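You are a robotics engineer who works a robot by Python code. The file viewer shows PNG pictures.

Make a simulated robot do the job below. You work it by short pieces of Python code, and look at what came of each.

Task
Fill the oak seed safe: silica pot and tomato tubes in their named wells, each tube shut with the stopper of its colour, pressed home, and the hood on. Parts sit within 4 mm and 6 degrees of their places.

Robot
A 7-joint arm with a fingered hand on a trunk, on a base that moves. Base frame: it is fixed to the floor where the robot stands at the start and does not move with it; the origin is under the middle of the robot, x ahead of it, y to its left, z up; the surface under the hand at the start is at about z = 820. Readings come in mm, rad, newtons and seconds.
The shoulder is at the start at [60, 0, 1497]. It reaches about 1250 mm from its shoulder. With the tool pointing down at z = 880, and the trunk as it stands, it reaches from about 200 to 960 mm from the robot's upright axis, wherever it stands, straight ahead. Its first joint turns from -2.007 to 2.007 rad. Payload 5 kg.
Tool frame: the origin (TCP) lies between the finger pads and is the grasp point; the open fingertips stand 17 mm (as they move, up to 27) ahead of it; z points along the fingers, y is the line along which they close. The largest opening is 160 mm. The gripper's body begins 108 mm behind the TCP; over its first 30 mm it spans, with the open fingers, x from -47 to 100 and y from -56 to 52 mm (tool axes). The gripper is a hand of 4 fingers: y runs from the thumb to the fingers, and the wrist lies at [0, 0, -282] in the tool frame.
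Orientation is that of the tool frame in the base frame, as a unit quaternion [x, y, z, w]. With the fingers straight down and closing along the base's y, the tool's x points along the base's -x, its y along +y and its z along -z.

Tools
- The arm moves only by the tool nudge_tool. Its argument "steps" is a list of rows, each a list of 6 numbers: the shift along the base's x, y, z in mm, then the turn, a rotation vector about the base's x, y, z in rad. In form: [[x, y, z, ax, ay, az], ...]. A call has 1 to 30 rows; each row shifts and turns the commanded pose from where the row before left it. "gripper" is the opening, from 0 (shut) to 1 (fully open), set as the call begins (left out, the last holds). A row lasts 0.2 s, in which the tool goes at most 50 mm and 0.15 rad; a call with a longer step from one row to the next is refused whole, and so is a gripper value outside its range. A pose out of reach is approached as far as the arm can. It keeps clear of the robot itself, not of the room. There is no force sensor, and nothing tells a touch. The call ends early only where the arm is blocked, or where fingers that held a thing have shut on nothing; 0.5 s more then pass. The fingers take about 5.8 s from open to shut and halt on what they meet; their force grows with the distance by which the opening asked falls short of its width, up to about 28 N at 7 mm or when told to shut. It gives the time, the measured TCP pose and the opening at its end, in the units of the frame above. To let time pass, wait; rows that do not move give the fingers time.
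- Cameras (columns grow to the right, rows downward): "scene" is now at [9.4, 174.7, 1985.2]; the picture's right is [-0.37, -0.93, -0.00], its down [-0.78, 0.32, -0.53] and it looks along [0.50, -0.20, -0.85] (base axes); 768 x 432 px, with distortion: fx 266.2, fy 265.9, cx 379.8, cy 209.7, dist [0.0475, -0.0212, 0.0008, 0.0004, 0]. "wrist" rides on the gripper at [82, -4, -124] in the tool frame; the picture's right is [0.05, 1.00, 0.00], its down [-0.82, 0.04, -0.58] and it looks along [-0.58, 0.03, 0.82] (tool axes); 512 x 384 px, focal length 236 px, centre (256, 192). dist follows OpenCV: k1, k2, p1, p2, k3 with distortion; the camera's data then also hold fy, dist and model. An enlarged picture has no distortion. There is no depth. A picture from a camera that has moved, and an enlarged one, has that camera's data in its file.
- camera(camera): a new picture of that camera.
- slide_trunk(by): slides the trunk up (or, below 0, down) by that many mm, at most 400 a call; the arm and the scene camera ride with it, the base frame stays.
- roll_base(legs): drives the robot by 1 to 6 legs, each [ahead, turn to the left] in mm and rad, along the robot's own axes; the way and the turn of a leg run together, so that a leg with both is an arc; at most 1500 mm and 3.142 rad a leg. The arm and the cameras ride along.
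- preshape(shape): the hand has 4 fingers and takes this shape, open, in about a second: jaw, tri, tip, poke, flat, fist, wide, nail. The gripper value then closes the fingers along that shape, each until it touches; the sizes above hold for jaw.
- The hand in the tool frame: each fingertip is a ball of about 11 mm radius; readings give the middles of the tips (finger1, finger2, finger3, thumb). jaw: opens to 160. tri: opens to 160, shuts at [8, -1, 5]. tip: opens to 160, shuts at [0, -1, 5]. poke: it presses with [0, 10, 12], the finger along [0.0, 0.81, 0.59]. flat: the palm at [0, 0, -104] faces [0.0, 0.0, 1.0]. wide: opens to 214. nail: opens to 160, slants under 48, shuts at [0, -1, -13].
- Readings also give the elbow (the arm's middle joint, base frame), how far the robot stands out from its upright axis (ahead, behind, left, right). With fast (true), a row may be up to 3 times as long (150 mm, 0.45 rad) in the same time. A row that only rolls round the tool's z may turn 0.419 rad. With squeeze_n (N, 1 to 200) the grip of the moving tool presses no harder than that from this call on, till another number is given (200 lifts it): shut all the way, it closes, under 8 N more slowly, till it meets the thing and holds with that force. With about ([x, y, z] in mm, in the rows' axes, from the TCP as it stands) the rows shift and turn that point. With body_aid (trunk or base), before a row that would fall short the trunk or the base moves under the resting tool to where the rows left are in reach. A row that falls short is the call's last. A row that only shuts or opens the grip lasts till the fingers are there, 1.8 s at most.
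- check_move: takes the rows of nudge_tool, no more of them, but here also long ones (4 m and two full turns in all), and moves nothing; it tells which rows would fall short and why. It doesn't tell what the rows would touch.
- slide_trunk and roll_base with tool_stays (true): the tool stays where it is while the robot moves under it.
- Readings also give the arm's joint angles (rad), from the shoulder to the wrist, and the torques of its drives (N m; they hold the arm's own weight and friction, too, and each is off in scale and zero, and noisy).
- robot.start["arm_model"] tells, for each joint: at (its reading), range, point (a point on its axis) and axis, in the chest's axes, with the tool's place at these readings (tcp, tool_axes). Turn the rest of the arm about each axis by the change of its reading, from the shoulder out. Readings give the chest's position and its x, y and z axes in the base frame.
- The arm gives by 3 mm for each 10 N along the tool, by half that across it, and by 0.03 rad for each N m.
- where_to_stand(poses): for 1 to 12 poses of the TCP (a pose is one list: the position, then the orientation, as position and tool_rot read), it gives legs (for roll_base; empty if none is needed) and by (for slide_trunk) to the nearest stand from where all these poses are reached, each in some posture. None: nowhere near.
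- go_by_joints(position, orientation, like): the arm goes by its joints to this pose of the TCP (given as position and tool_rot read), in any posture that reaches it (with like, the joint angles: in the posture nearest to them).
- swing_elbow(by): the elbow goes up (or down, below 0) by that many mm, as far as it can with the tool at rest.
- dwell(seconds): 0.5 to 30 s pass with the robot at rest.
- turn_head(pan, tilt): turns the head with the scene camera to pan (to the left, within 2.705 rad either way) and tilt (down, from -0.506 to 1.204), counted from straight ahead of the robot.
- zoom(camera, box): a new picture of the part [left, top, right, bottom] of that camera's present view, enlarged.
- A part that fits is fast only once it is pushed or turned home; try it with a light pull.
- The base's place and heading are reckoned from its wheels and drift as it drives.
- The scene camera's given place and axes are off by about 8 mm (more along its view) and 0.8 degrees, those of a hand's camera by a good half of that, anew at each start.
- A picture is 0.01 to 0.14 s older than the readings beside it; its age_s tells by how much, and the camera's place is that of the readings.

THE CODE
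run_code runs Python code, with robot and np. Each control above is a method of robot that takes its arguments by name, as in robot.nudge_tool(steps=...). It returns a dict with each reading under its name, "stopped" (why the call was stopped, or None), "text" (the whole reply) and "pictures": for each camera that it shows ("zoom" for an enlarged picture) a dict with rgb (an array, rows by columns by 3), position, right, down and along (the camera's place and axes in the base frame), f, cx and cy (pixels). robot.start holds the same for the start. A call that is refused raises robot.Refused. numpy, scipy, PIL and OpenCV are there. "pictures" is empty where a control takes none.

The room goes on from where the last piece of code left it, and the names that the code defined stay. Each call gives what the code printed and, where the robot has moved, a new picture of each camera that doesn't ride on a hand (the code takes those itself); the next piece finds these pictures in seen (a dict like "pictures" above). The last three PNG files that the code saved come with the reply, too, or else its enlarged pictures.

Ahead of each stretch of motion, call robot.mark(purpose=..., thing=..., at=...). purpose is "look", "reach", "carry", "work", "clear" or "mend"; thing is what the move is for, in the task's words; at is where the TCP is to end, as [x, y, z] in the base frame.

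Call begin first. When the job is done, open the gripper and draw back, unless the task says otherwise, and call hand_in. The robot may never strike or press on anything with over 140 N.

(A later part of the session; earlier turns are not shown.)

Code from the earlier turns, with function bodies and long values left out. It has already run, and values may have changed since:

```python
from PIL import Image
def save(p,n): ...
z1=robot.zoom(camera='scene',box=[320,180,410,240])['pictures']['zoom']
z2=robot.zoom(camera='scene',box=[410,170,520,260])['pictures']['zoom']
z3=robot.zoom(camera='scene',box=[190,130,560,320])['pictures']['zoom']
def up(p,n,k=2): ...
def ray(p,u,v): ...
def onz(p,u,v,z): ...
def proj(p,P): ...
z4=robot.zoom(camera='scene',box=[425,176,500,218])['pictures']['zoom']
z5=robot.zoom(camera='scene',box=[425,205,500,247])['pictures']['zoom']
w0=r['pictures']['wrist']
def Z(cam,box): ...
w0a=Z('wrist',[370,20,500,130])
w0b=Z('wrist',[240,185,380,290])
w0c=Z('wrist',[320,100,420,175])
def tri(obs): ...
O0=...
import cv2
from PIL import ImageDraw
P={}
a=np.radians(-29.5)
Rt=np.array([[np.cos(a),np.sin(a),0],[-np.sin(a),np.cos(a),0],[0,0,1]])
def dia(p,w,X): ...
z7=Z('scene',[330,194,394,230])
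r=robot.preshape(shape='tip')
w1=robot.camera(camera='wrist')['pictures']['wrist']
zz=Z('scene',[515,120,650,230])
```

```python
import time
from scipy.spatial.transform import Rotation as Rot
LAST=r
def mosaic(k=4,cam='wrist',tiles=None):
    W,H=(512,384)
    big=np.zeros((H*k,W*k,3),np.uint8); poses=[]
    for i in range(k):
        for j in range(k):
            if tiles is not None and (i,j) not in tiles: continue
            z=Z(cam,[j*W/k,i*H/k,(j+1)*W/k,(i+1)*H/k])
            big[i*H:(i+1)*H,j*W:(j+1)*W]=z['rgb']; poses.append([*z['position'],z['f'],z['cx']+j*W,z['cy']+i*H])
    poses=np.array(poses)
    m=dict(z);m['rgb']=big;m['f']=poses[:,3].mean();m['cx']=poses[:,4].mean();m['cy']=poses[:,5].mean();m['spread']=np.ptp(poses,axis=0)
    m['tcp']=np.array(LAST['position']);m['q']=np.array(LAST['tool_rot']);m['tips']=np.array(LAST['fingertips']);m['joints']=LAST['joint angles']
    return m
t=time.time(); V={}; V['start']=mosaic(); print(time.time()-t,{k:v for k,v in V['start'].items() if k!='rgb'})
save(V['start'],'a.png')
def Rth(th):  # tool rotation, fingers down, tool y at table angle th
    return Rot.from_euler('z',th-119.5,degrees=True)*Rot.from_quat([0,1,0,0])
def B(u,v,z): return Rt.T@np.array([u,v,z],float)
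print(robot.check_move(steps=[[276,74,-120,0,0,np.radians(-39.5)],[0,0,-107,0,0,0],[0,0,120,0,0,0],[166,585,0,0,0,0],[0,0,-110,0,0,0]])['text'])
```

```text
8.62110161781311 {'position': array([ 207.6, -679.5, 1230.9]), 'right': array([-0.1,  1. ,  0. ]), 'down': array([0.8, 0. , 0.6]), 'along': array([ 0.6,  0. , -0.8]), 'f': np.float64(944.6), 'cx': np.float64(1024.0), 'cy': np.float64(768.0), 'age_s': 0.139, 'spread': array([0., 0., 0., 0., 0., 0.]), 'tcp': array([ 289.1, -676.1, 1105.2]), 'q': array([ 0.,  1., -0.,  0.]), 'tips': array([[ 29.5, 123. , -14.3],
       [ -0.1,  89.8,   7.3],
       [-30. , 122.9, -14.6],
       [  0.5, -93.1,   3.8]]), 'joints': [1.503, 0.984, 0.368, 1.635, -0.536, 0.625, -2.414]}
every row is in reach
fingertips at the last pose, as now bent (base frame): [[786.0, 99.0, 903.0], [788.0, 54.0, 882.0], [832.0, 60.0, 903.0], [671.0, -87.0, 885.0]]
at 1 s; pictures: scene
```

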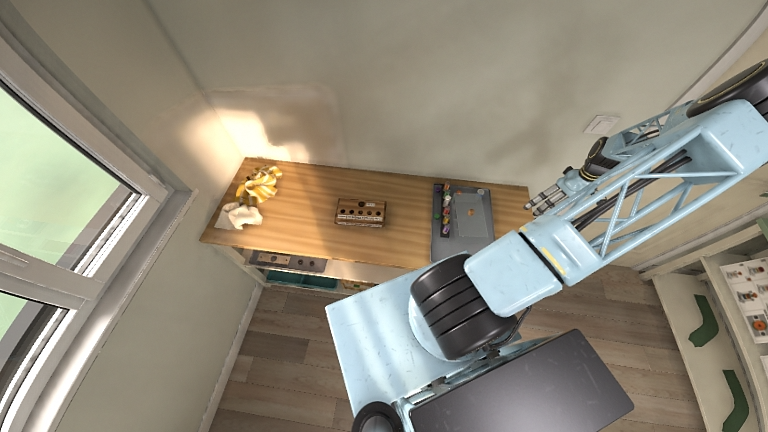

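```python
CMD={'p':np.array(LAST['position'],float),'R':Rth(119.5)}
LOG=[]
def plan(wps,R1=None,vmax=40.,acc=12.,rad=40.,rotspan=(0,1),nmin=1):
    pts=[CMD['p']]+[np.array(w,float) for w in wps]
    dense=[pts[0]]
    for i in range(1,len(pts)-1):
        a,b,c=pts[i-1],pts[i],pts[i+1]
        la,lc=np.linalg.norm(b-a),np.linalg.norm(c-b)
        rr=rad[i-1] if hasattr(rad,'__len__') else rad
        ra=min(rr,la*(1 if i==1 else .5));rc=min(rr,lc*(1 if i==len(pts)-2 else .5))
        p0=b+(a-b)/la*ra;p2=b+(c-b)/lc*rc
        for t in np.linspace(0,1,15): dense.append((1-t)**2*p0+2*t*(1-t)*b+t*t*p2)
    dense.append(pts[-1]);dense=np.array(dense)
    s=np.r_[0,np.cumsum(np.linalg.norm(np.diff(dense,axis=0),axis=1))];L=s[-1]
    rv=np.zeros(3) if R1 is None else (R1*CMD['R'].inv()).as_rotvec()
    for n in range(nmin,31):
        w=np.array([min(vmax,acc*(i+1),acc*(n-i)) for i in range(n)],float)
        fr=np.r_[0,np.cumsum(w)]/w.sum()
        g=np.clip((fr-rotspan[0])/(rotspan[1]-rotspan[0]),0,1)
        if w.sum()>=L and np.diff(g).max()*np.linalg.norm(rv)<0.14: break
    pp=np.stack([np.interp(fr*L,s,dense[:,k]) for k in range(3)],1)
    return [[*map(float,pp[i+1]-pp[i]),*map(float,rv*(g[i+1]-g[i]))] for i in range(n)],pts[-1]
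def show(r):
    R=Rot.from_quat(r['tool_rot'])
    print('t',r['clock'],'pos',r['position'],'err',np.array(r['position'])-CMD['p'],'roterr(deg)',np.round(np.degrees((R*CMD['R'].inv()).as_rotvec()),2).tolist(),'w',r['gripper_width'],'stop',r['stopped'])
    print('  tips',r['fingertips'],'tq',r['joint torques'])
def go(wps,th=None,R=None,w=None,sq=None,**kw):
    global LAST
    R1=Rth(th) if th is not None else R
    rows,end=plan(wps,R1,**kw)
    args={'steps':rows}
    if w is not None: args['gripper']=w/160
    if sq is not None: args['squeeze_n']=sq
    r=robot.nudge_tool(**args);LAST=r
    CMD['p']=end
    if R1 is not None: CMD['R']=R1
    LOG.append((CMD['p'].copy(),CMD['R'],r));show(r)
    if r['stopped']: print(r['text']); raise RuntimeError('stopped')
    return r
def small(m,n,w=1400):
    im=Image.fromarray(m['rgb']);im.resize((w,int(w*im.height/im.width)),Image.LANCZOS).save(n)
robot.mark(purpose='reach',thing='silica pot',at=[565,-602,880])
r=go([[550,-600,985]],th=80,w=52,nmin=17)
print(r['text'])
V['s1']=mosaic();small(V['s1'],'a.png',1536)
```

```text
t 4.8 pos [548.9, -598.1, 985.1] err [-1.1  1.9  0.1] roterr(deg) [0.36, -0.01, -0.02] w 52.2 stop None
  tips [[31.2, 124.9, -15.4], [0.5, 36.1, 5.5], [-30.4, 125.0, -15.2], [-0.3, -38.9, 3.2]] tq [1.61, -48.54, 1.5, -11.23, 0.06, 0.16, 0.23]
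clock: 4.8
position: [548.9, -598.1, 985.1]
tool_rot: [0.338, 0.941, 0.003, -0.001]
gripper_width: 52.2
shape: tip
fingertips: [[31.2, 124.9, -15.4], [0.5, 36.1, 5.5], [-30.4, 125.0, -15.2], [-0.3, -38.9, 3.2]]
joint angles: [0.993, 1.229, 0.175, 1.335, -0.29, 0.606, -1.574]
joint torques: [1.61, -48.54, 1.5, -11.23, 0.06, 0.16, 0.23]
elbow: [331.6, -400.7, 1621.6]
joints allow a turn about the tool's z of: [5.411, -1.92]
trunk travel left (down, up): [-852.0, 138.0]
robot x, y, heading: [3.5, 1.9, 0.0]
stands out: [670.0, 310.0, 350.0, 676.0]
chest position: [-0.2, 0.5, 1496.9]
chest axes: [[1.0, 0.0, -0.0001], [0.0, 1.0, 0.0002], [0.0001, -0.0002, 1.0]]
head pan, tilt: [-0.384, 1.007]
at 5 s; pictures: scene, a.png
```

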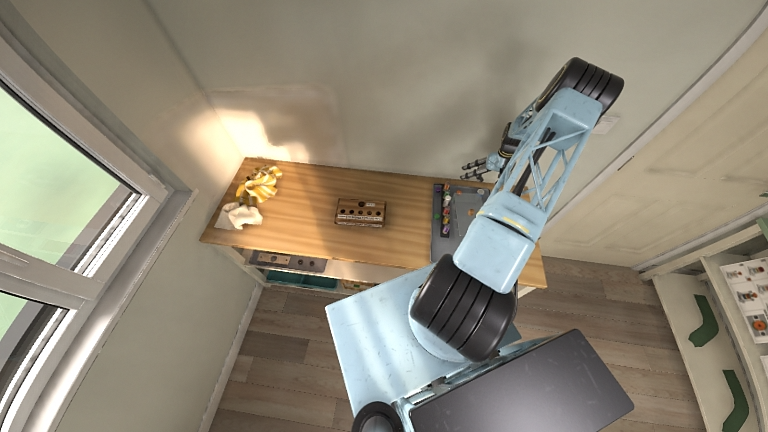

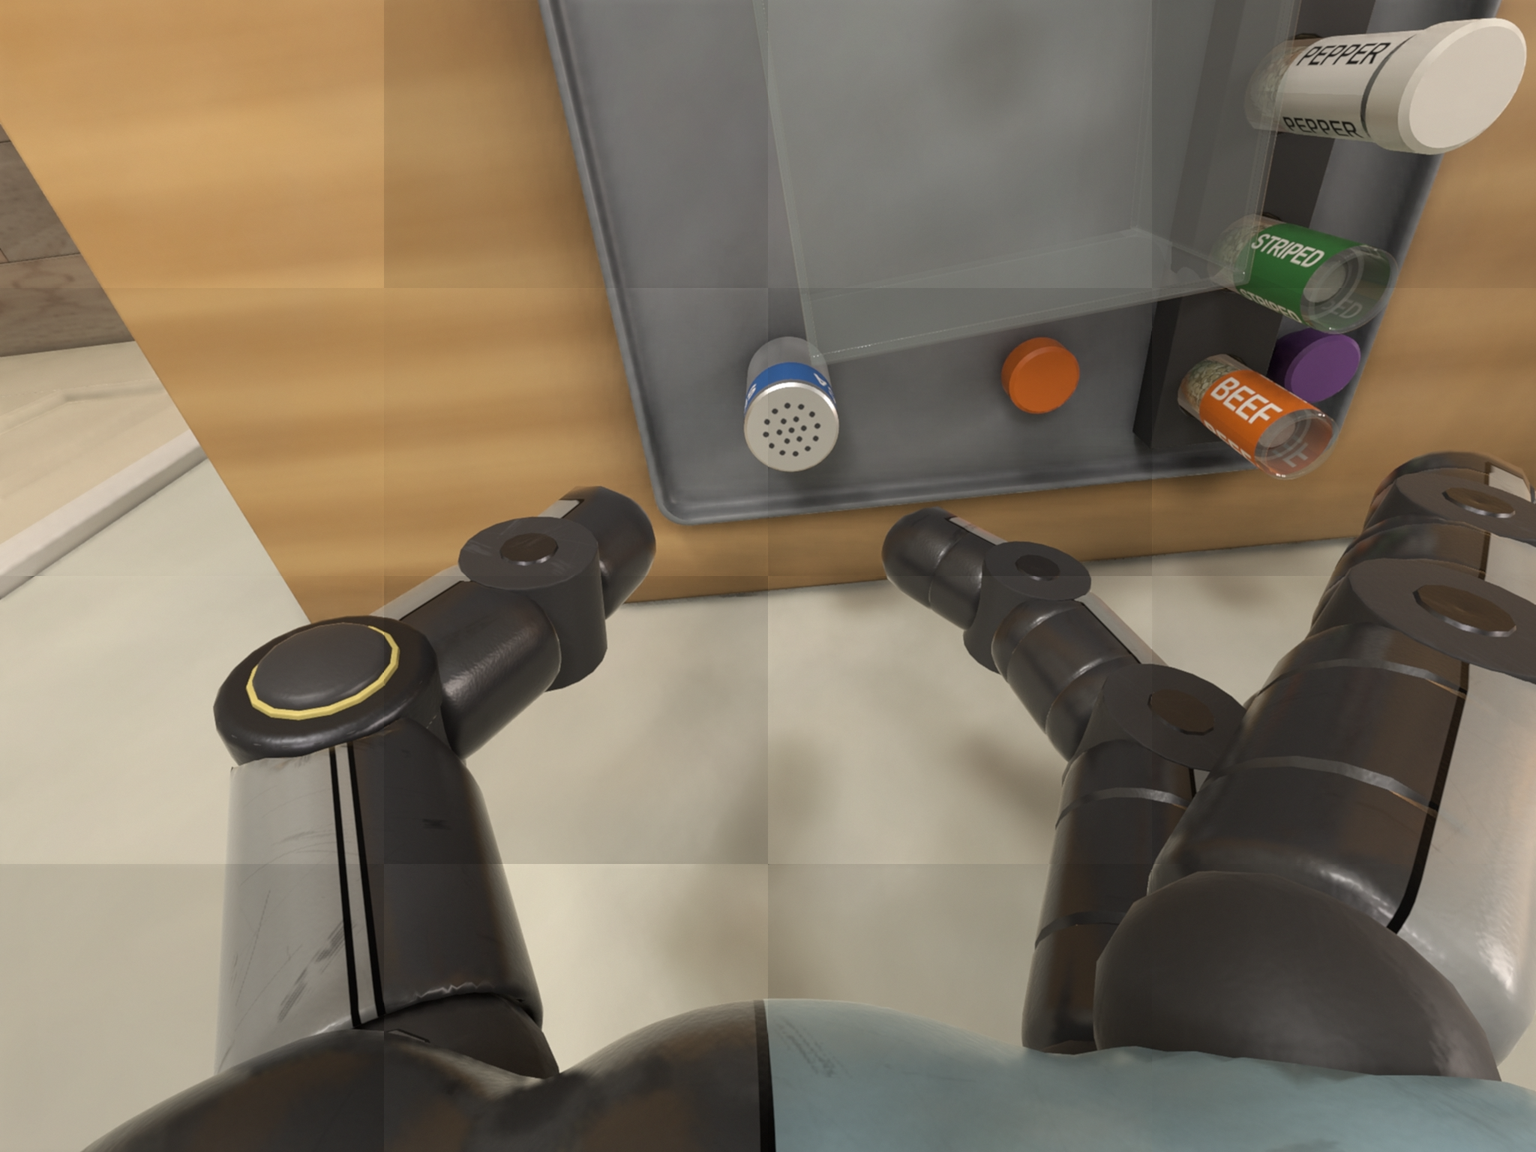

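```python
np.set_printoptions(precision=2,suppress=True)
def camR(p): 
    M=np.stack([p['right'],p['down'],p['along']],1);U,_,Vt=np.linalg.svd(M);return U@Vt
for k,m in V.items():
    R=Rot.from_quat(m['q']).as_matrix()
    print(k,R.T@(m['position']-m['tcp']),Rot.from_matrix(R.T@camR(m)).as_rotvec(degrees=True))
def crop(m,c,h,k=4):
    u,v=int(round(c[0])),int(round(c[1]))
    im=Image.fromarray(m['rgb']).crop((u-h,v-h,u+h,v+h));return im.resize((2*h*k,2*h*k),Image.BICUBIC),(u-h,v-h)
from scipy import ndimage as ndi
def dots(m,X):
    c=proj(m,X);s=m['f']/((X-m['position'])@m['along']);h=int(22*s)
    u0,v0=int(c[0])-h,int(c[1])-h
    g=m['rgb'][v0:v0+2*h,u0:u0+2*h].astype(float).mean(2)
    bg=ndi.grey_closing(g,size=(int(3.2*s)|1,)*2);d=(bg-g)/bg*(bg>0.8*np.percentile(bg,85))
    lab,n=ndi.label(d>0.25);out=[]
    for i in range(1,n+1):
        a=(lab==i).sum()
        if 1*s*s<a<6*s*s:
            mk=ndi.binary_dilation(lab==i,iterations=1);yy,xx=np.nonzero(mk);w=d[mk]
            out.append([(xx*w).sum()/w.sum()+u0+.5,(yy*w).sum()/w.sum()+v0+.5])
    return np.array(out)
D={k:dots(V[k],P['silica']) for k in V}
for k in D: print(k,len(D[k]),D[k].mean(0))
print(tri([(V[k],*D[k].mean(0)) for k in D]))
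m=V['s1'];R=Rot.from_quat(m['q']).as_matrix()
zt=Z('wrist',[170,140,255,204]);zf=Z('wrist',[280,150,365,214])
ims=[]
for z,i,rad in ((zt,3,12),(zf,1,11)):
    im=Image.fromarray(z['rgb']).resize((1024,768),Image.BICUBIC);dr=ImageDraw.Draw(im)
    X=m['tcp']+R@m['tips'][i];d=X-z['position'];d/=np.linalg.norm(d);e1=np.cross(d,[0,0,1]);e1/=np.linalg.norm(e1);e2=np.cross(d,e1)
    for t in np.linspace(0,6.28,60):
        u,v=2*proj(z,X+rad*(e1*np.cos(t)+e2*np.sin(t)));dr.ellipse([u-1.5,v-1.5,u+1.5,v+1.5],fill='red')
    ims.append(im)
ims[0].save('a.png');ims[1].save('b.png')
```

```text
start [  81.5    -3.65 -125.69] [-28.24 -26.59  84.06]
s1 [  81.03   -2.16 -124.7 ] [-28.   -26.78  83.95]
start 21 [1135.46  944.13]
s1 19 [1055.48  573.46]
(array([ 571.6 , -601.56,  874.49]), [1.0, 1.0])
at 5 s; pictures: a.png, b.png
```

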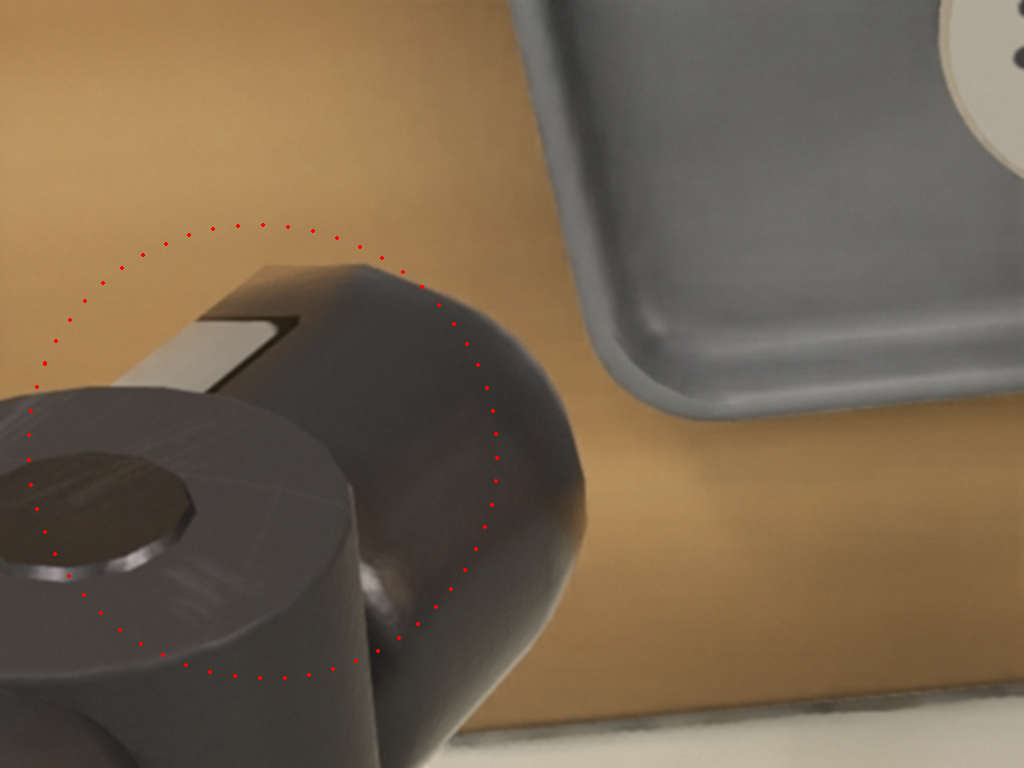

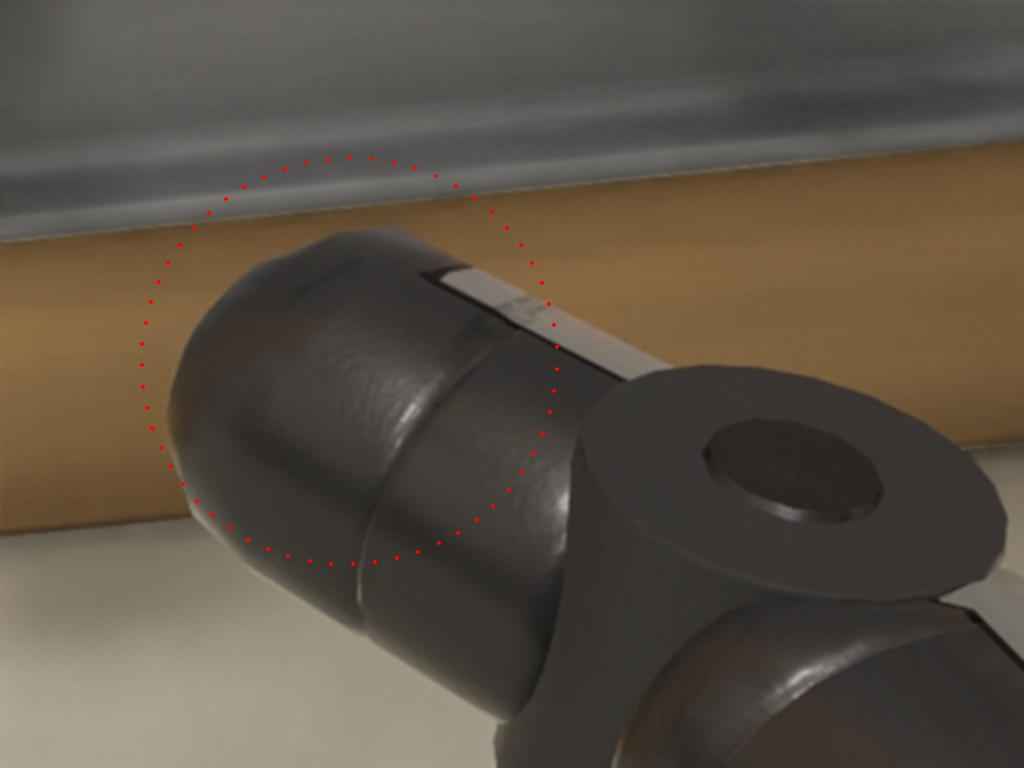

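```python
print(Rot.from_matrix(camR(V['s1'])@camR(V['start']).T).as_rotvec(degrees=True))
def rect(m,X,half=22,n=360):
    # top-down view on the plane z=X[2], base axes: right=+x, up=+y
    g=((np.arange(n)+.5)/n*2-1)*half
    pts=np.stack([X[0]+g[None,:]+0*g[:,None],X[1]-g[:,None]+0*g[None,:],np.full((n,n),X[2])],-1)
    uv=proj(m,pts)-.5
    return cv2.remap(m['rgb'],uv[...,0].astype(np.float32),uv[...,1].astype(np.float32),cv2.INTER_CUBIC)
def sheet(ims,name,cols=4):
    w,h=ims[0].size;rows=-(-len(ims)//cols);S=Image.new('RGB',(w*cols,h*rows))
    for i,im in enumerate(ims): S.paste(im,((i%cols)*w,(i//cols)*h))
    S.save(name)
def stretch(a):
    lo,hi=np.percentile(a,[0.5,99.5]);return np.clip((a.astype(float)-lo)/(hi-lo+1e-6)*255,0,255).astype(np.uint8)
def pick(m,uv,label,h=18,n=360):
    g=((np.arange(n)+.5)/n*2-1)*h
    a=cv2.remap(m['rgb'],(uv[0]-.5+g[None,:]+0*g[:,None]).astype(np.float32),(uv[1]-.5+g[:,None]+0*g[None,:]).astype(np.float32),cv2.INTER_CUBIC)
    im=Image.fromarray(stretch(a));d=ImageDraw.Draw(im);c=n/2
    d.line([c-6,c,c+6,c],fill='red');d.line([c,c-6,c,c+6],fill='red');d.text((3,3),label,fill='cyan');d.rectangle([0,0,n-1,n-1],outline='white');return im
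V.update(z4=z4,z5=z5,z7=z7,z1=z1,z2=z2,w0a=w0a,w0b=w0b,w0c=w0c)
f=4/3
picks=[('s1','hood_bfl',1138*f,229*f),('s1','hood_tfr',813*f,365*f),('s1','rack_bfr',1134*f,433*f),('s1','rack_tfr',1151*f,447*f),
('w0b','hood_bfl',1072/3,512/3),('w0b','hood_tfr',626/3,574/3),('w0b','rack_bfr',860/3,747/3),('w0b','rack_tfr',875/3,800/3),
('z4','hood_bfl',538/2,519/2),('z4','hood_tfl',609/2,342/2),('z5','hood_tnr',1298/2,657/2),('w0c','hood_tnr',340,201)]
sheet([pick(V[v],(u,w),v+' '+k) for v,k,u,w in picks],'a.png')
ims=[]
for k in ['silica','orange','beef','pepper']:
    for v in ['z4','start','s1']:
        ims.append(Image.fromarray(stretch(rect(V[v],P[k],26))))
sheet([ims[j*3+i] for i in range(3) for j in range(4)],'b.png')
```

```text
[  0.18   0.2  -39.48]
at 5 s; pictures: a.png, b.png
```

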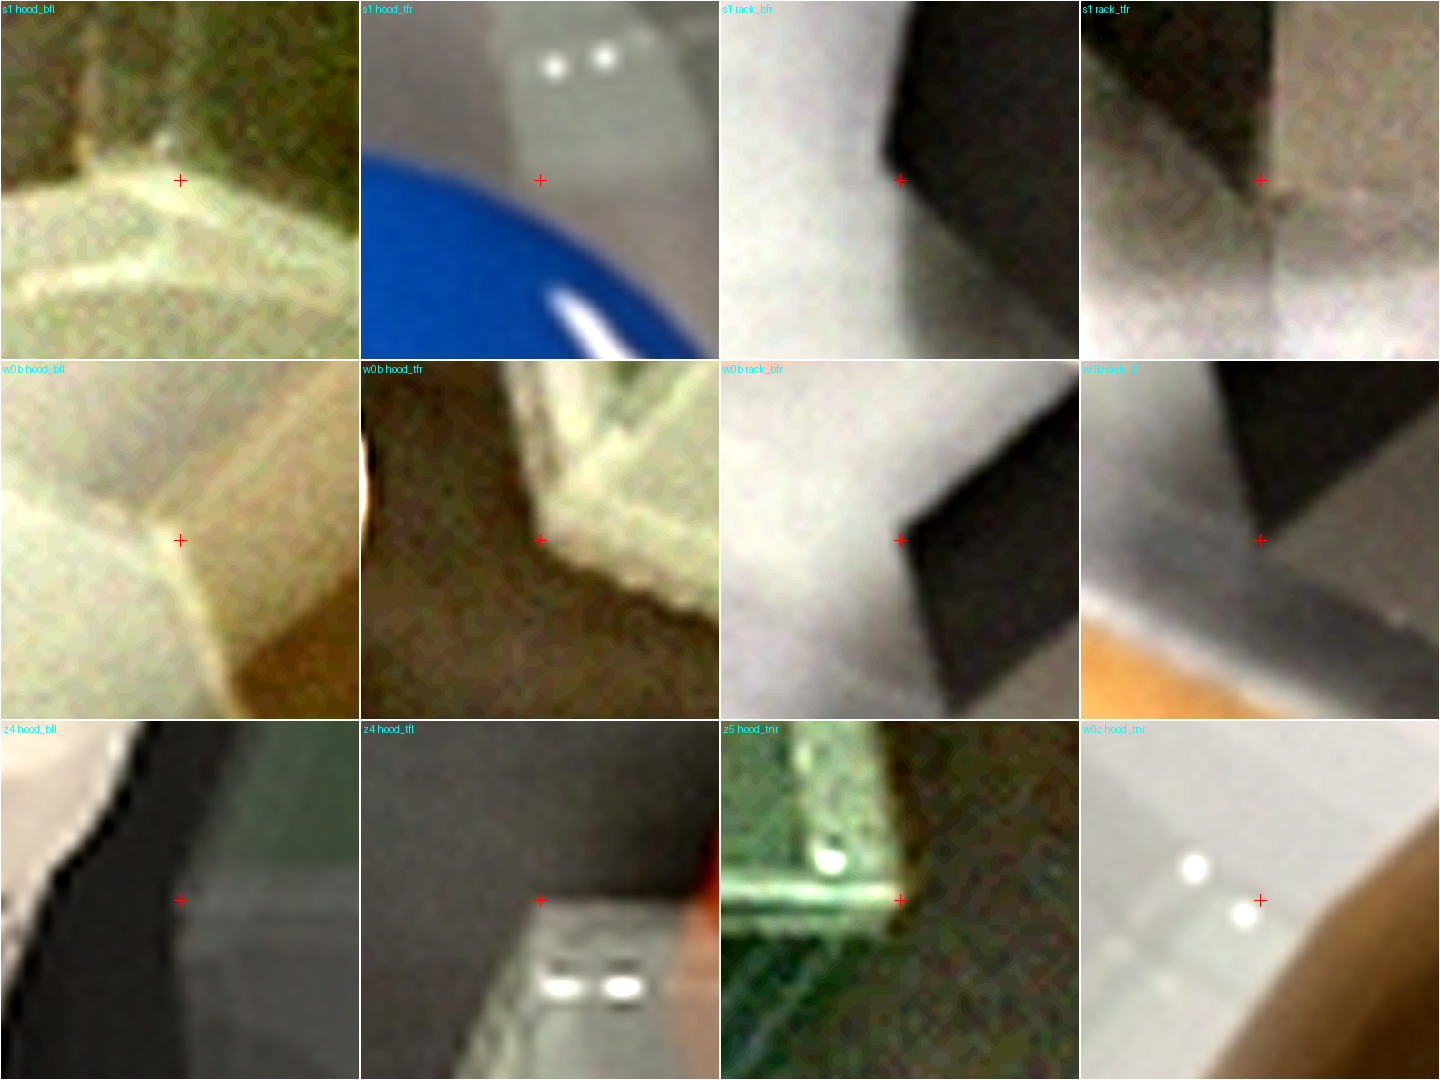

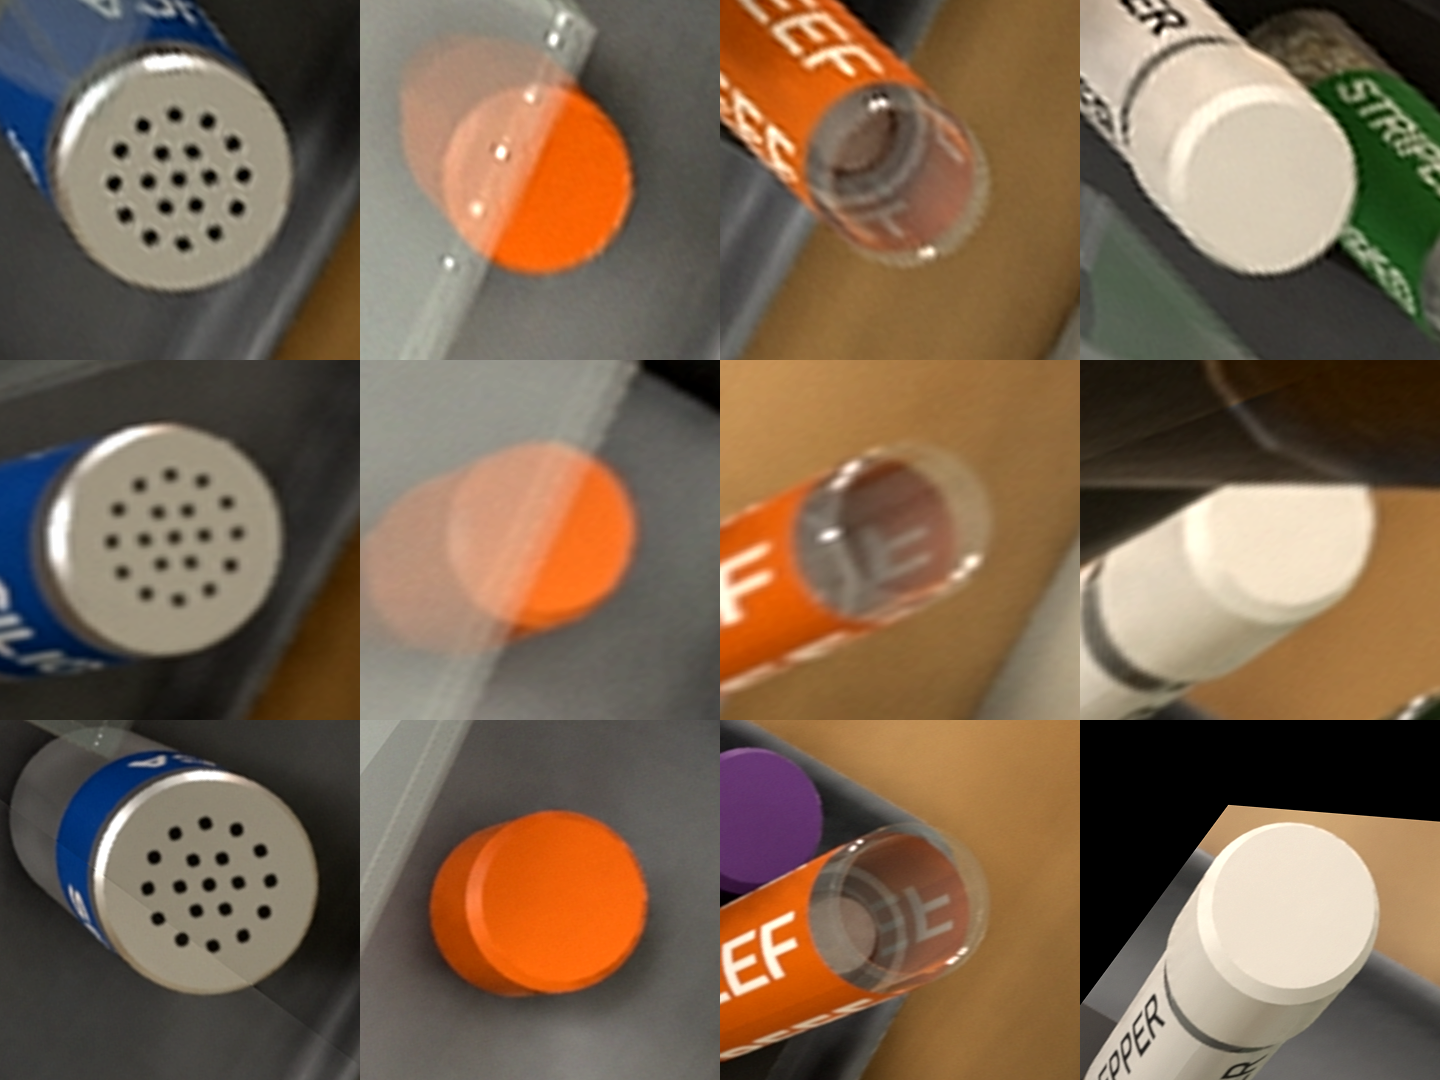

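```python
from scipy.optimize import least_squares
def fitcirc(m,X,r,band=1.0,ang=(0,360),fixr=False,it=3,sign=0,n=120):
    X=np.array(X,float).copy();th=np.radians(np.linspace(ang[0],ang[1],n,endpoint=False));img=m['rgb'].astype(np.float32)
    pxmm=m['f']/((X-m['position'])@m['along'])
    for k in range(it):
        b=band if k==0 else min(band,max(0.5,1.5/pxmm))
        rr=r+np.linspace(-b-.5,b+.5,61)
        pts=np.stack([X[0]+np.outer(np.cos(th),rr),X[1]+np.outer(np.sin(th),rr),np.full((n,61),X[2])],-1)
        uv=(proj(m,pts)-.5).astype(np.float32)
        pr=cv2.remap(img,uv[...,0],uv[...,1],cv2.INTER_CUBIC)
        g=ndi.gaussian_filter1d(ndi.gaussian_filter1d(pr,0.7,axis=0),max(1,0.6/pxmm/(rr[1]-rr[0])),axis=1,order=1)
        g=np.linalg.norm(g,axis=2) if sign==0 else np.clip(sign*g.sum(2),0,None)
        g[:,np.abs(rr-r)>b]=0
        e=rr[g.argmax(1)];E=np.stack([X[0]+e*np.cos(th),X[1]+e*np.sin(th)],1)
        s=least_squares(lambda p:np.linalg.norm(E-p[:2],axis=1)-(r if fixr else p[2]),[X[0],X[1],r],loss='cauchy',f_scale=max(.08,0.4/pxmm))
        X[:2]=s.x[:2]
        if not fixr:r=s.x[2]
    return X,r,E,np.median(np.abs(s.fun))
def circim(m,X,r,E,label,half=22,n=360):
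    im=Image.fromarray(stretch(rect(m,X,half,n)));d=ImageDraw.Draw(im);s=n/2/half
    for t in np.linspace(0,6.283,36,endpoint=False):
        u,v=n/2+s*r*np.cos(t),n/2-s*r*np.sin(t);d.rectangle([u-1,v-1,u,v],fill='cyan')
    d.text((3,3),label,fill='cyan');return im
OBS={}  # (view,name)->(u,v,sigma_px)
def addc(v,name,X,r,sig=0.7,m=None,**kw):
    m=m or V[v];X,r,E,res=fitcirc(m,X,r,**kw);OBS[v,name]=(*proj(m,X),sig)
    print(v,name,X,round(r,2),round(res,2));return circim(m,X,r,E,v+' '+name)
def off(k,u,v): return P[k]+np.array([(u-180),-(v-180),0])*52/360
ims=[addc('z4','orange',off('orange',181.5,180),12.9,band=.5,sig=1.5),addc('start','orange',off('orange',187,171),12.6,band=.5,sig=1),addc('s1','orange',off('orange',204,175),11.9,band=.5),
addc('z4','beef',off('beef',179,176),12.7,band=.6,sig=1.5),addc('start','beef',off('beef',181,170),12.7,band=.6,sig=1.5),addc('s1','beef',off('beef',181,190),12.5,band=.6,sig=1.5),
addc('z4','pepper',off('pepper',186,186),12.6,band=.5),addc('s1','pepper',off('pepper',214,186),12,band=.5),
addc('z4','purple',P['purple'],12.6,band=1),addc('s1','purple',onz(V['s1'],1323*f,366*f,847),12,band=1.5),
addc('z4','striped',P['striped'],12.6,band=1,sig=1.5),addc('s1','striped',onz(V['s1'],1352*f,290*f,897),12.5,band=1,sig=1.5)]
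sheet(ims,'a.png')
for v,uv in (('z4',(179,179)),('start',(174.5,177)),('s1',(209,164))): OBS[v,'silica']=(*proj(V[v],off('silica',*uv)),0.5)
adj=[(-5,-3),(-1.5,1.8),(-1.8,-2),(1,3),(-1,-1),(0,0),(0,-1),(0.3,0.5),(0,0),(-.5,0),(1,-1.5),(-5,-4)]
for (v,k,u,w),a in zip(picks,adj): OBS[v,k]=(u+a[0],w+a[1],4 if k in('hood_bfl','hood_tnr') else 1)
OBS['z5','hood_bnr']=(594,398.5,2);OBS['w0c','hood_bnr']=(240,114,2)
```

```text
z4 orange [ 620.62 -519.5   847.  ] 13.55 0.07
start orange [ 621.19 -518.6   847.  ] 13.18 0.08
s1 orange [ 624.57 -519.52  847.  ] 11.96 0.16
z4 beef [ 665.92 -466.05  897.  ] 13.31 0.28
start beef [ 667.26 -464.82  897.  ] 12.12 0.15
s1 beef [ 666.2  -467.97  897.  ] 13.07 0.23
z4 pepper [ 580.7  -418.08  909.  ] 12.33 0.17
s1 pepper [ 584.28 -418.06  909.  ] 11.86 0.07
z4 purple [ 681.08 -430.    847.  ] 13.61 0.09
s1 purple [ 681.98 -433.67  847.  ] 13.09 0.05
z4 striped [ 622.1 -440.8  897. ] 13.25 0.26
s1 striped [ 624.59 -444.59  897.  ] 12.86 0.22
at 5 s; pictures: a.png
```

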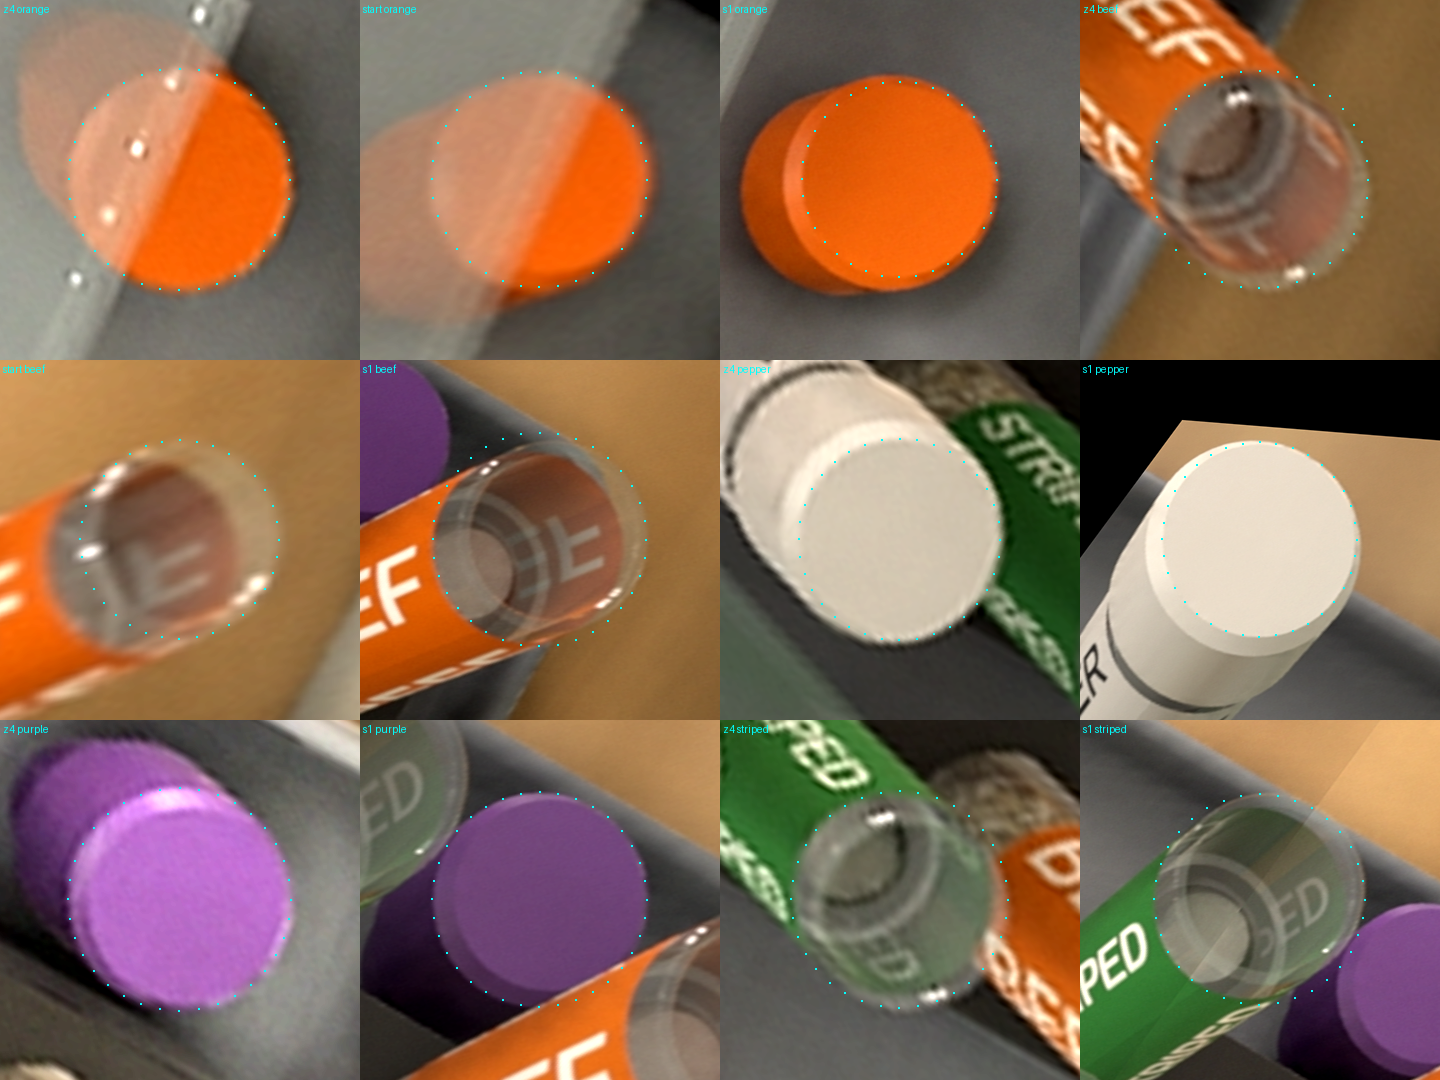

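```python
for k in list(OBS):
    if k[1] in('beef','striped'): del OBS[k]
_=addc('s1','orange',[623.7,-519.7,847],13.1,band=.4)
V['zt']=zt;V['zf']=zf
STOP={'w0a':'start','w0b':'start','w0c':'start','zt':'s1','zf':'s1'}   # which robot stop a view belongs to
def isscene(m): return m['position'][2]>1700
def corr(m,c,dp=None):
    R=camR(m);p=np.array(m['position'])+R@c[:3];R=R@Rot.from_rotvec(np.radians(c[3:6])).as_matrix()
    if dp is not None: p=p+dp[:3];R=Rot.from_rotvec(np.radians(dp[3:])).as_matrix()@R
    o=dict(m);o.update(position=p,right=R[:,0],down=R[:,1],along=R[:,2],f=m['f']*(1+c[6]));return o
def nominal():
    ms=[m for m in V.values() if 'tcp' in m and not isscene(m)]
    p=np.mean([Rot.from_quat(m['q']).inv().apply(m['position']-m['tcp']) for m in ms],0)
    R=Rot.from_matrix([Rot.from_quat(m['q']).as_matrix().T@camR(m) for m in ms]).mean().as_matrix();return p,R
def toolcam(m,c):
    o=dict(m);o.update(position=NOM[0],right=NOM[1][:,0],down=NOM[1][:,1],along=NOM[1][:,2]);return corr(o,c)
TIPOBS=[('zf',[0,36.6,5.5],370/2,428/2),('zt',[0,-38.6,3.4],352/2,488/2)]
CAL={'w':np.zeros(7),'s':np.zeros(7),'dp':{},'X':{}}
EXTRA=[]
def BA(sp=0.3,sr=0.1,verbose=True):
    global NOM;NOM=nominal()
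    cnt={}
    for v,k in OBS: cnt.setdefault(k,set()).add('scene' if isscene(V[v]) else STOP.get(v,v))
    names=[k for k in cnt if len(cnt[k])>1]
    stops=sorted({s for k in names for s in cnt[k]}-{'scene'})
    X0=[CAL['X'].get(k) if k in CAL['X'] else tri([(V[v],*OBS[v,kk][:2]) for v,kk in OBS if kk==k])[0] for k in names]
    byv={}
    for (v,k),o in OBS.items():
        if k in names: byv.setdefault(v,[]).append((names.index(k),*o))
    byv={v:np.array(a) for v,a in byv.items()}
    ns=len(stops)
    def un(x): return x[:7],x[7:14],x[14:14+6*ns].reshape(-1,6),x[14+6*ns:].reshape(-1,3)
    def fun(x,rep=False):
        w,s,dp,X=un(x);out=[w/[3,3,3,.4,.4,.4,.004],s/[8,8,12,.8,.8,.8,.006],(dp/[sp,sp,sp,sr,sr,sr]).ravel()]
        for v,a in byv.items():
            m=corr(V[v],s) if isscene(V[v]) else corr(V[v],w,dp[stops.index(STOP.get(v,v))])
            e=(proj(m,X[a[:,0].astype(int)])-a[:,1:3])/a[:,3:4]
            if rep:
                bad=[(names[int(i)],np.round(ee,1).tolist()) for i,ee in zip(a[:,0],e) if np.abs(ee).max()>2]
                if bad: print(' ',v,bad)
            e=e.ravel();out.append(np.sign(e)*np.sqrt(2*4*(np.sqrt(1+e*e/4)-1)))
        for v,T,u,vv in TIPOBS:
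            m=toolcam(V[v],w);e=(proj(m,T)-[u,vv])/(m['f']/155*0.6);out.append(e)
            if rep: print('  tip',e*.6)
        Xd=dict(zip(names,X))
        for g in EXTRA: out.append(np.atleast_1d(g(Xd)))
        return np.concatenate(out)
    x0=np.r_[CAL['w'],CAL['s'],np.ravel([CAL['dp'].get(s,np.zeros(6)) for s in stops]),np.ravel(X0)]
    S=least_squares(fun,x0,x_scale='jac');w,s,dp,X=un(S.x);sd=un(np.sqrt(np.diag(np.linalg.inv(S.jac.T@S.jac))))
    CAL.update(w=w,s=s,dp=dict(zip(stops,dp)),X=dict(zip(names,X)),sd=dict(zip(names,sd[3])))
    fun(S.x,True);print('cost',2*S.cost,'dof',len(S.fun)-len(x0));print('w',w[:6],round(w[6],4),'+-',sd[0]);print('s',s[:6],round(s[6],4))
    if verbose:
        for k,d in zip(stops,dp): print(' dp',k,d)
        for k,x,e in zip(names,X,sd[3]): print(' ',k,x,e,'table',(Rt@x)[:2])
def C(v): return corr(V[v],CAL['s']) if isscene(V[v]) else corr(V[v],CAL['w'],CAL['dp'].get(STOP.get(v,v)))
BA()
```

```text
s1 orange [ 623.39 -519.86  847.  ] 13.09 0.03
  tip [ 0.33 -0.38]
  tip [-0.44  0.33]
cost 9.653893995846916 dof 20
w [-2.16 -1.71 -4.56  0.31  0.05 -0.33] -0.0003 +- [0.82 0.67 1.56 0.19 0.23 0.28 0.  ]
s [-2.59 -3.9   0.4  -0.37 -0.09 -0.16] 0.0
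 dp s1 [ 0.01 -0.    0.04  0.   -0.03  0.04]
 dp start [-0.02  0.   -0.04 -0.01  0.04 -0.03]
  orange [ 622.69 -516.88  838.71] [1.58 1.22 2.53] table [ 796.48 -143.24]
  pepper [ 580.64 -412.87  905.74] [1.42 1.43 1.76] table [708.67 -73.43]
  purple [ 683.27 -426.81  838.21] [1.79 1.52 2.27] table [804.86 -35.02]
  silica [ 567.73 -601.46  874.18] [1.09 0.99 2.06] table [ 790.3  -243.92]
  hood_bfl [ 598.49 -462.29  817.64] [2.1  1.71 3.48] table [ 748.54 -107.64]
  hood_tfr [ 546.76 -579.79  894.31] [1.08 0.92 2.14] table [ 761.38 -235.39]
  rack_bfr [ 678.98 -491.9   816.65] [3.06 1.67 4.23] table [833.17 -93.78]
  rack_tfr [ 681.77 -490.95  831.58] [3.21 1.64 4.24] table [835.14 -91.58]
  hood_tnr [ 330.53 -478.99  893.57] [1.72 2.04 2.82] table [ 523.54 -254.13]
  hood_bnr [ 330.54 -478.6   819.18] [1.54 1.98 2.62] table [ 523.36 -253.79]
at 5 s; pictures: none, as the robot has not moved
```

```python
CMD['p']=CMD['p']+np.array([-0.9,1.8,0.2])  # start reading was noisy: re-base the commanded pose
robot.mark(purpose='reach',thing='silica pot',at=[568,-601,867])
r=go([[567.7,-601.5,930],[567.7,-601.5,900]])
V['s2']=mosaic();small(V['s2'],'a.png',1536)
for k in ('start','s1','s2'):
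    m=V[k];R=Rot.from_quat(m['q']).as_matrix()
    print(k,R.T@(m['position']-m['tcp']),Rot.from_matrix(R.T@camR(m)).as_rotvec(degrees=True))
```

```text
t 6.3 pos [567.9, -602.9, 898.4] err [ 0.2 -1.4 -1.6] roterr(deg) [-0.22, 0.08, -0.02] w 52.2 stop None
  tips [[31.2, 124.9, -15.4], [0.5, 36.1, 5.5], [-30.4, 125.0, -15.2], [-0.3, -38.9, 3.2]] tq [1.56, -49.19, 0.93, -12.3, -0.02, -0.09, 0.22]
start [  81.5    -3.65 -125.69] [-28.24 -26.59  84.06]
s1 [  81.03   -2.16 -124.7 ] [-28.   -26.78  83.95]
s2 [  80.35   -3.11 -126.  ] [-28.22 -26.61  84.1 ]
at 6 s; pictures: scene, a.png
```

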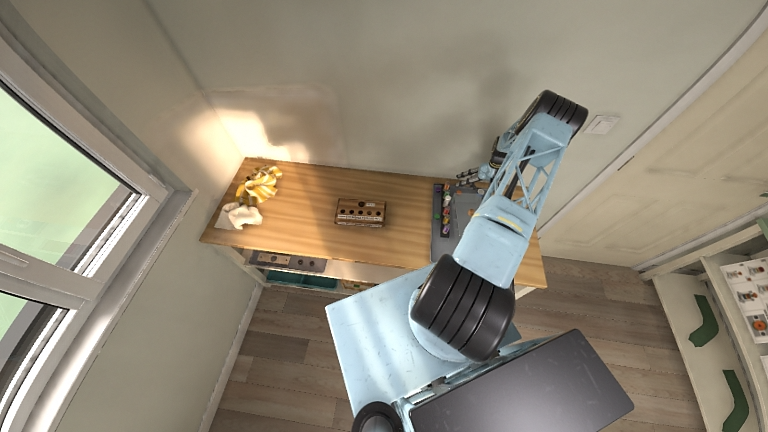

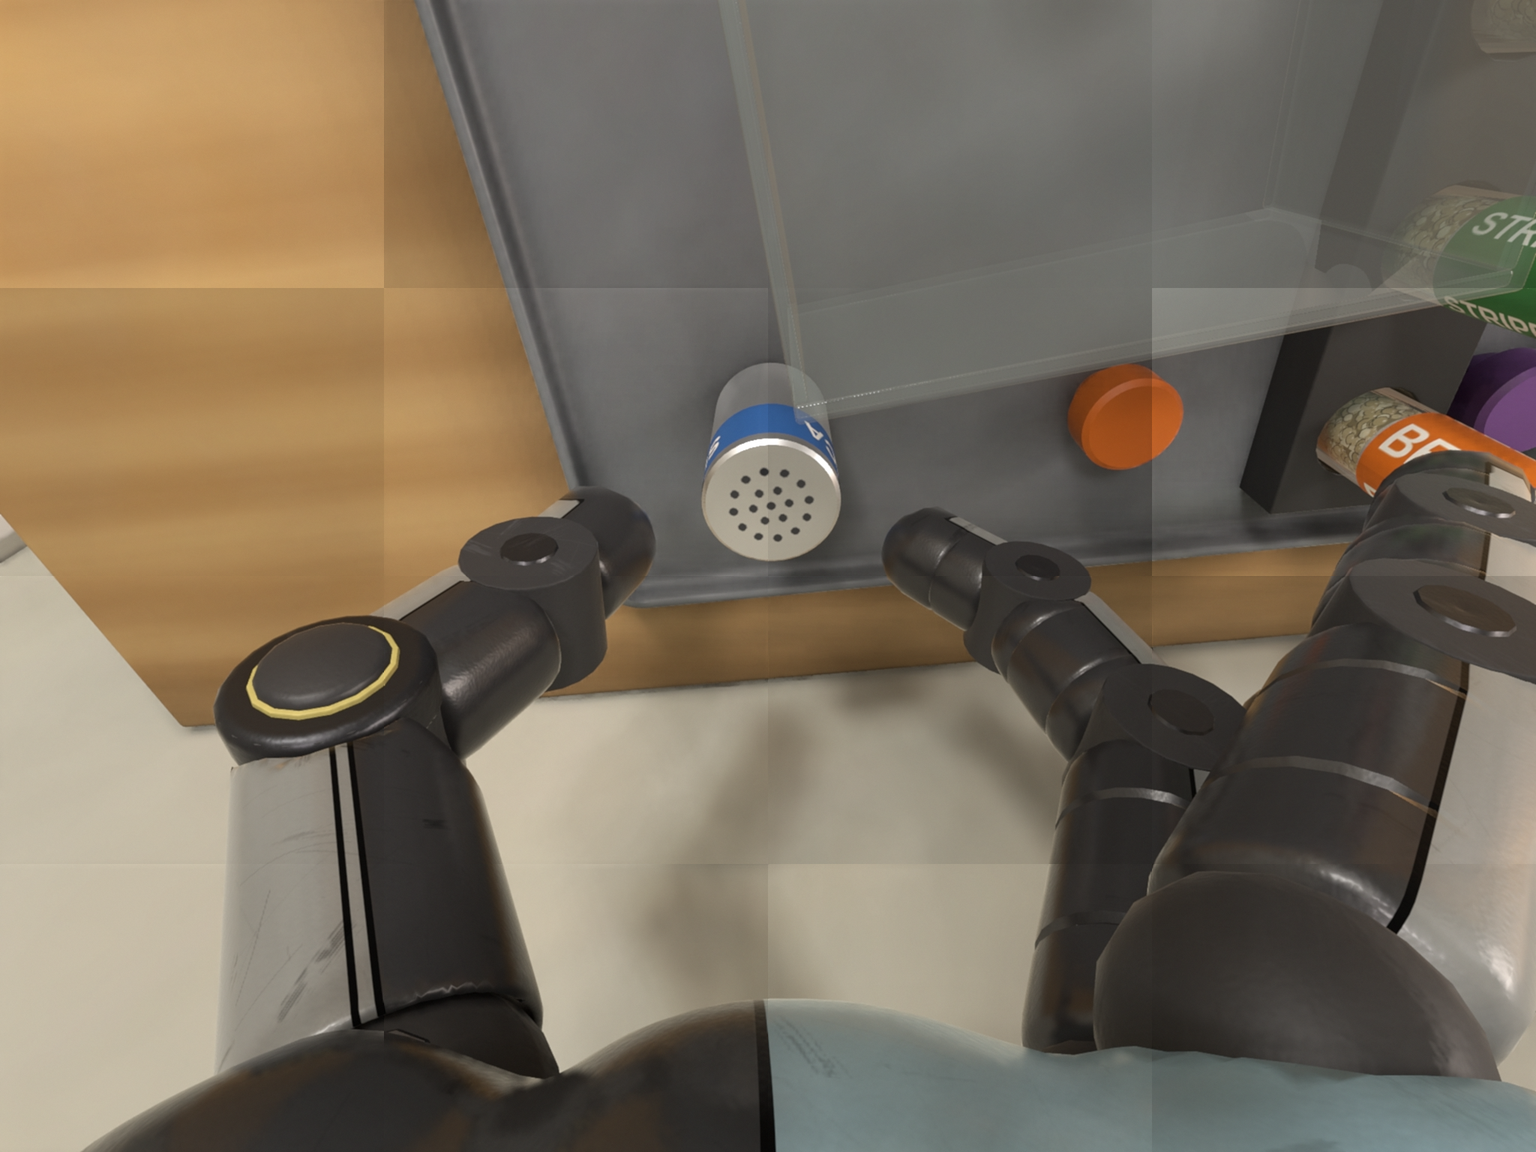

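```python
def silica_obs(v,X):
    m=C(v);d=dots(m,X);W=np.array([onz(m,u,w,X[2]) for u,w in d]);return d,W
d1,W1=silica_obs('s1',CAL['X']['silica']);c1=W1.mean(0)
for v in ('s1','s2','start','z4'):
    d,W=silica_obs(v,CAL['X']['silica']);k=np.linalg.norm(W-c1,axis=1)<11.5;d,W=d[k],W[k];c=W.mean(0);print(v,len(d),c,np.sort(np.linalg.norm(W-c,axis=1))[-12:].mean())
    if len(d)==19:
        OBS[v,'silica']=(*proj(C(v),c),0.3)
        if v in('s1','s2'):
            for i,w in enumerate(W1):
                if np.linalg.norm(w-c1)>7: j=np.argmin(np.linalg.norm((W-c)-(w-c1),axis=1));OBS[v,'dot%d'%i]=(*d[j],0.25)
ims=[addc('s2','orange',CAL['X']['orange'],13.5,m=C('s2'),band=.8)]
pk=[('s2','rack_bfr',1241*f,487*f),('s2','rack_tfr',1269*f,513*f),('s2','hood_tfr',795*f,421*f),('s2','tablefr',184*f,726*f),('start','tablefr',464*f,600*f),('z2','tablefr',682,81),('s2','hood_bfl',1268*f,206*f)]
sheet(ims+[pick(V[v],(u,w),v+' '+k) for v,k,u,w in pk],'a.png')
```

```text
s1 19 [ 567.76 -601.56  874.18] 9.33535073211464
s2 15 [ 568.32 -601.79  874.18] 7.686680538553916
start 19 [ 567.8  -601.62  874.18] 9.306346284119856
z4 19 [ 567.73 -601.54  874.18] 9.38296223676185
s2 orange [ 624.19 -518.09  838.71] 13.64 0.06
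at 6 s; pictures: a.png
```

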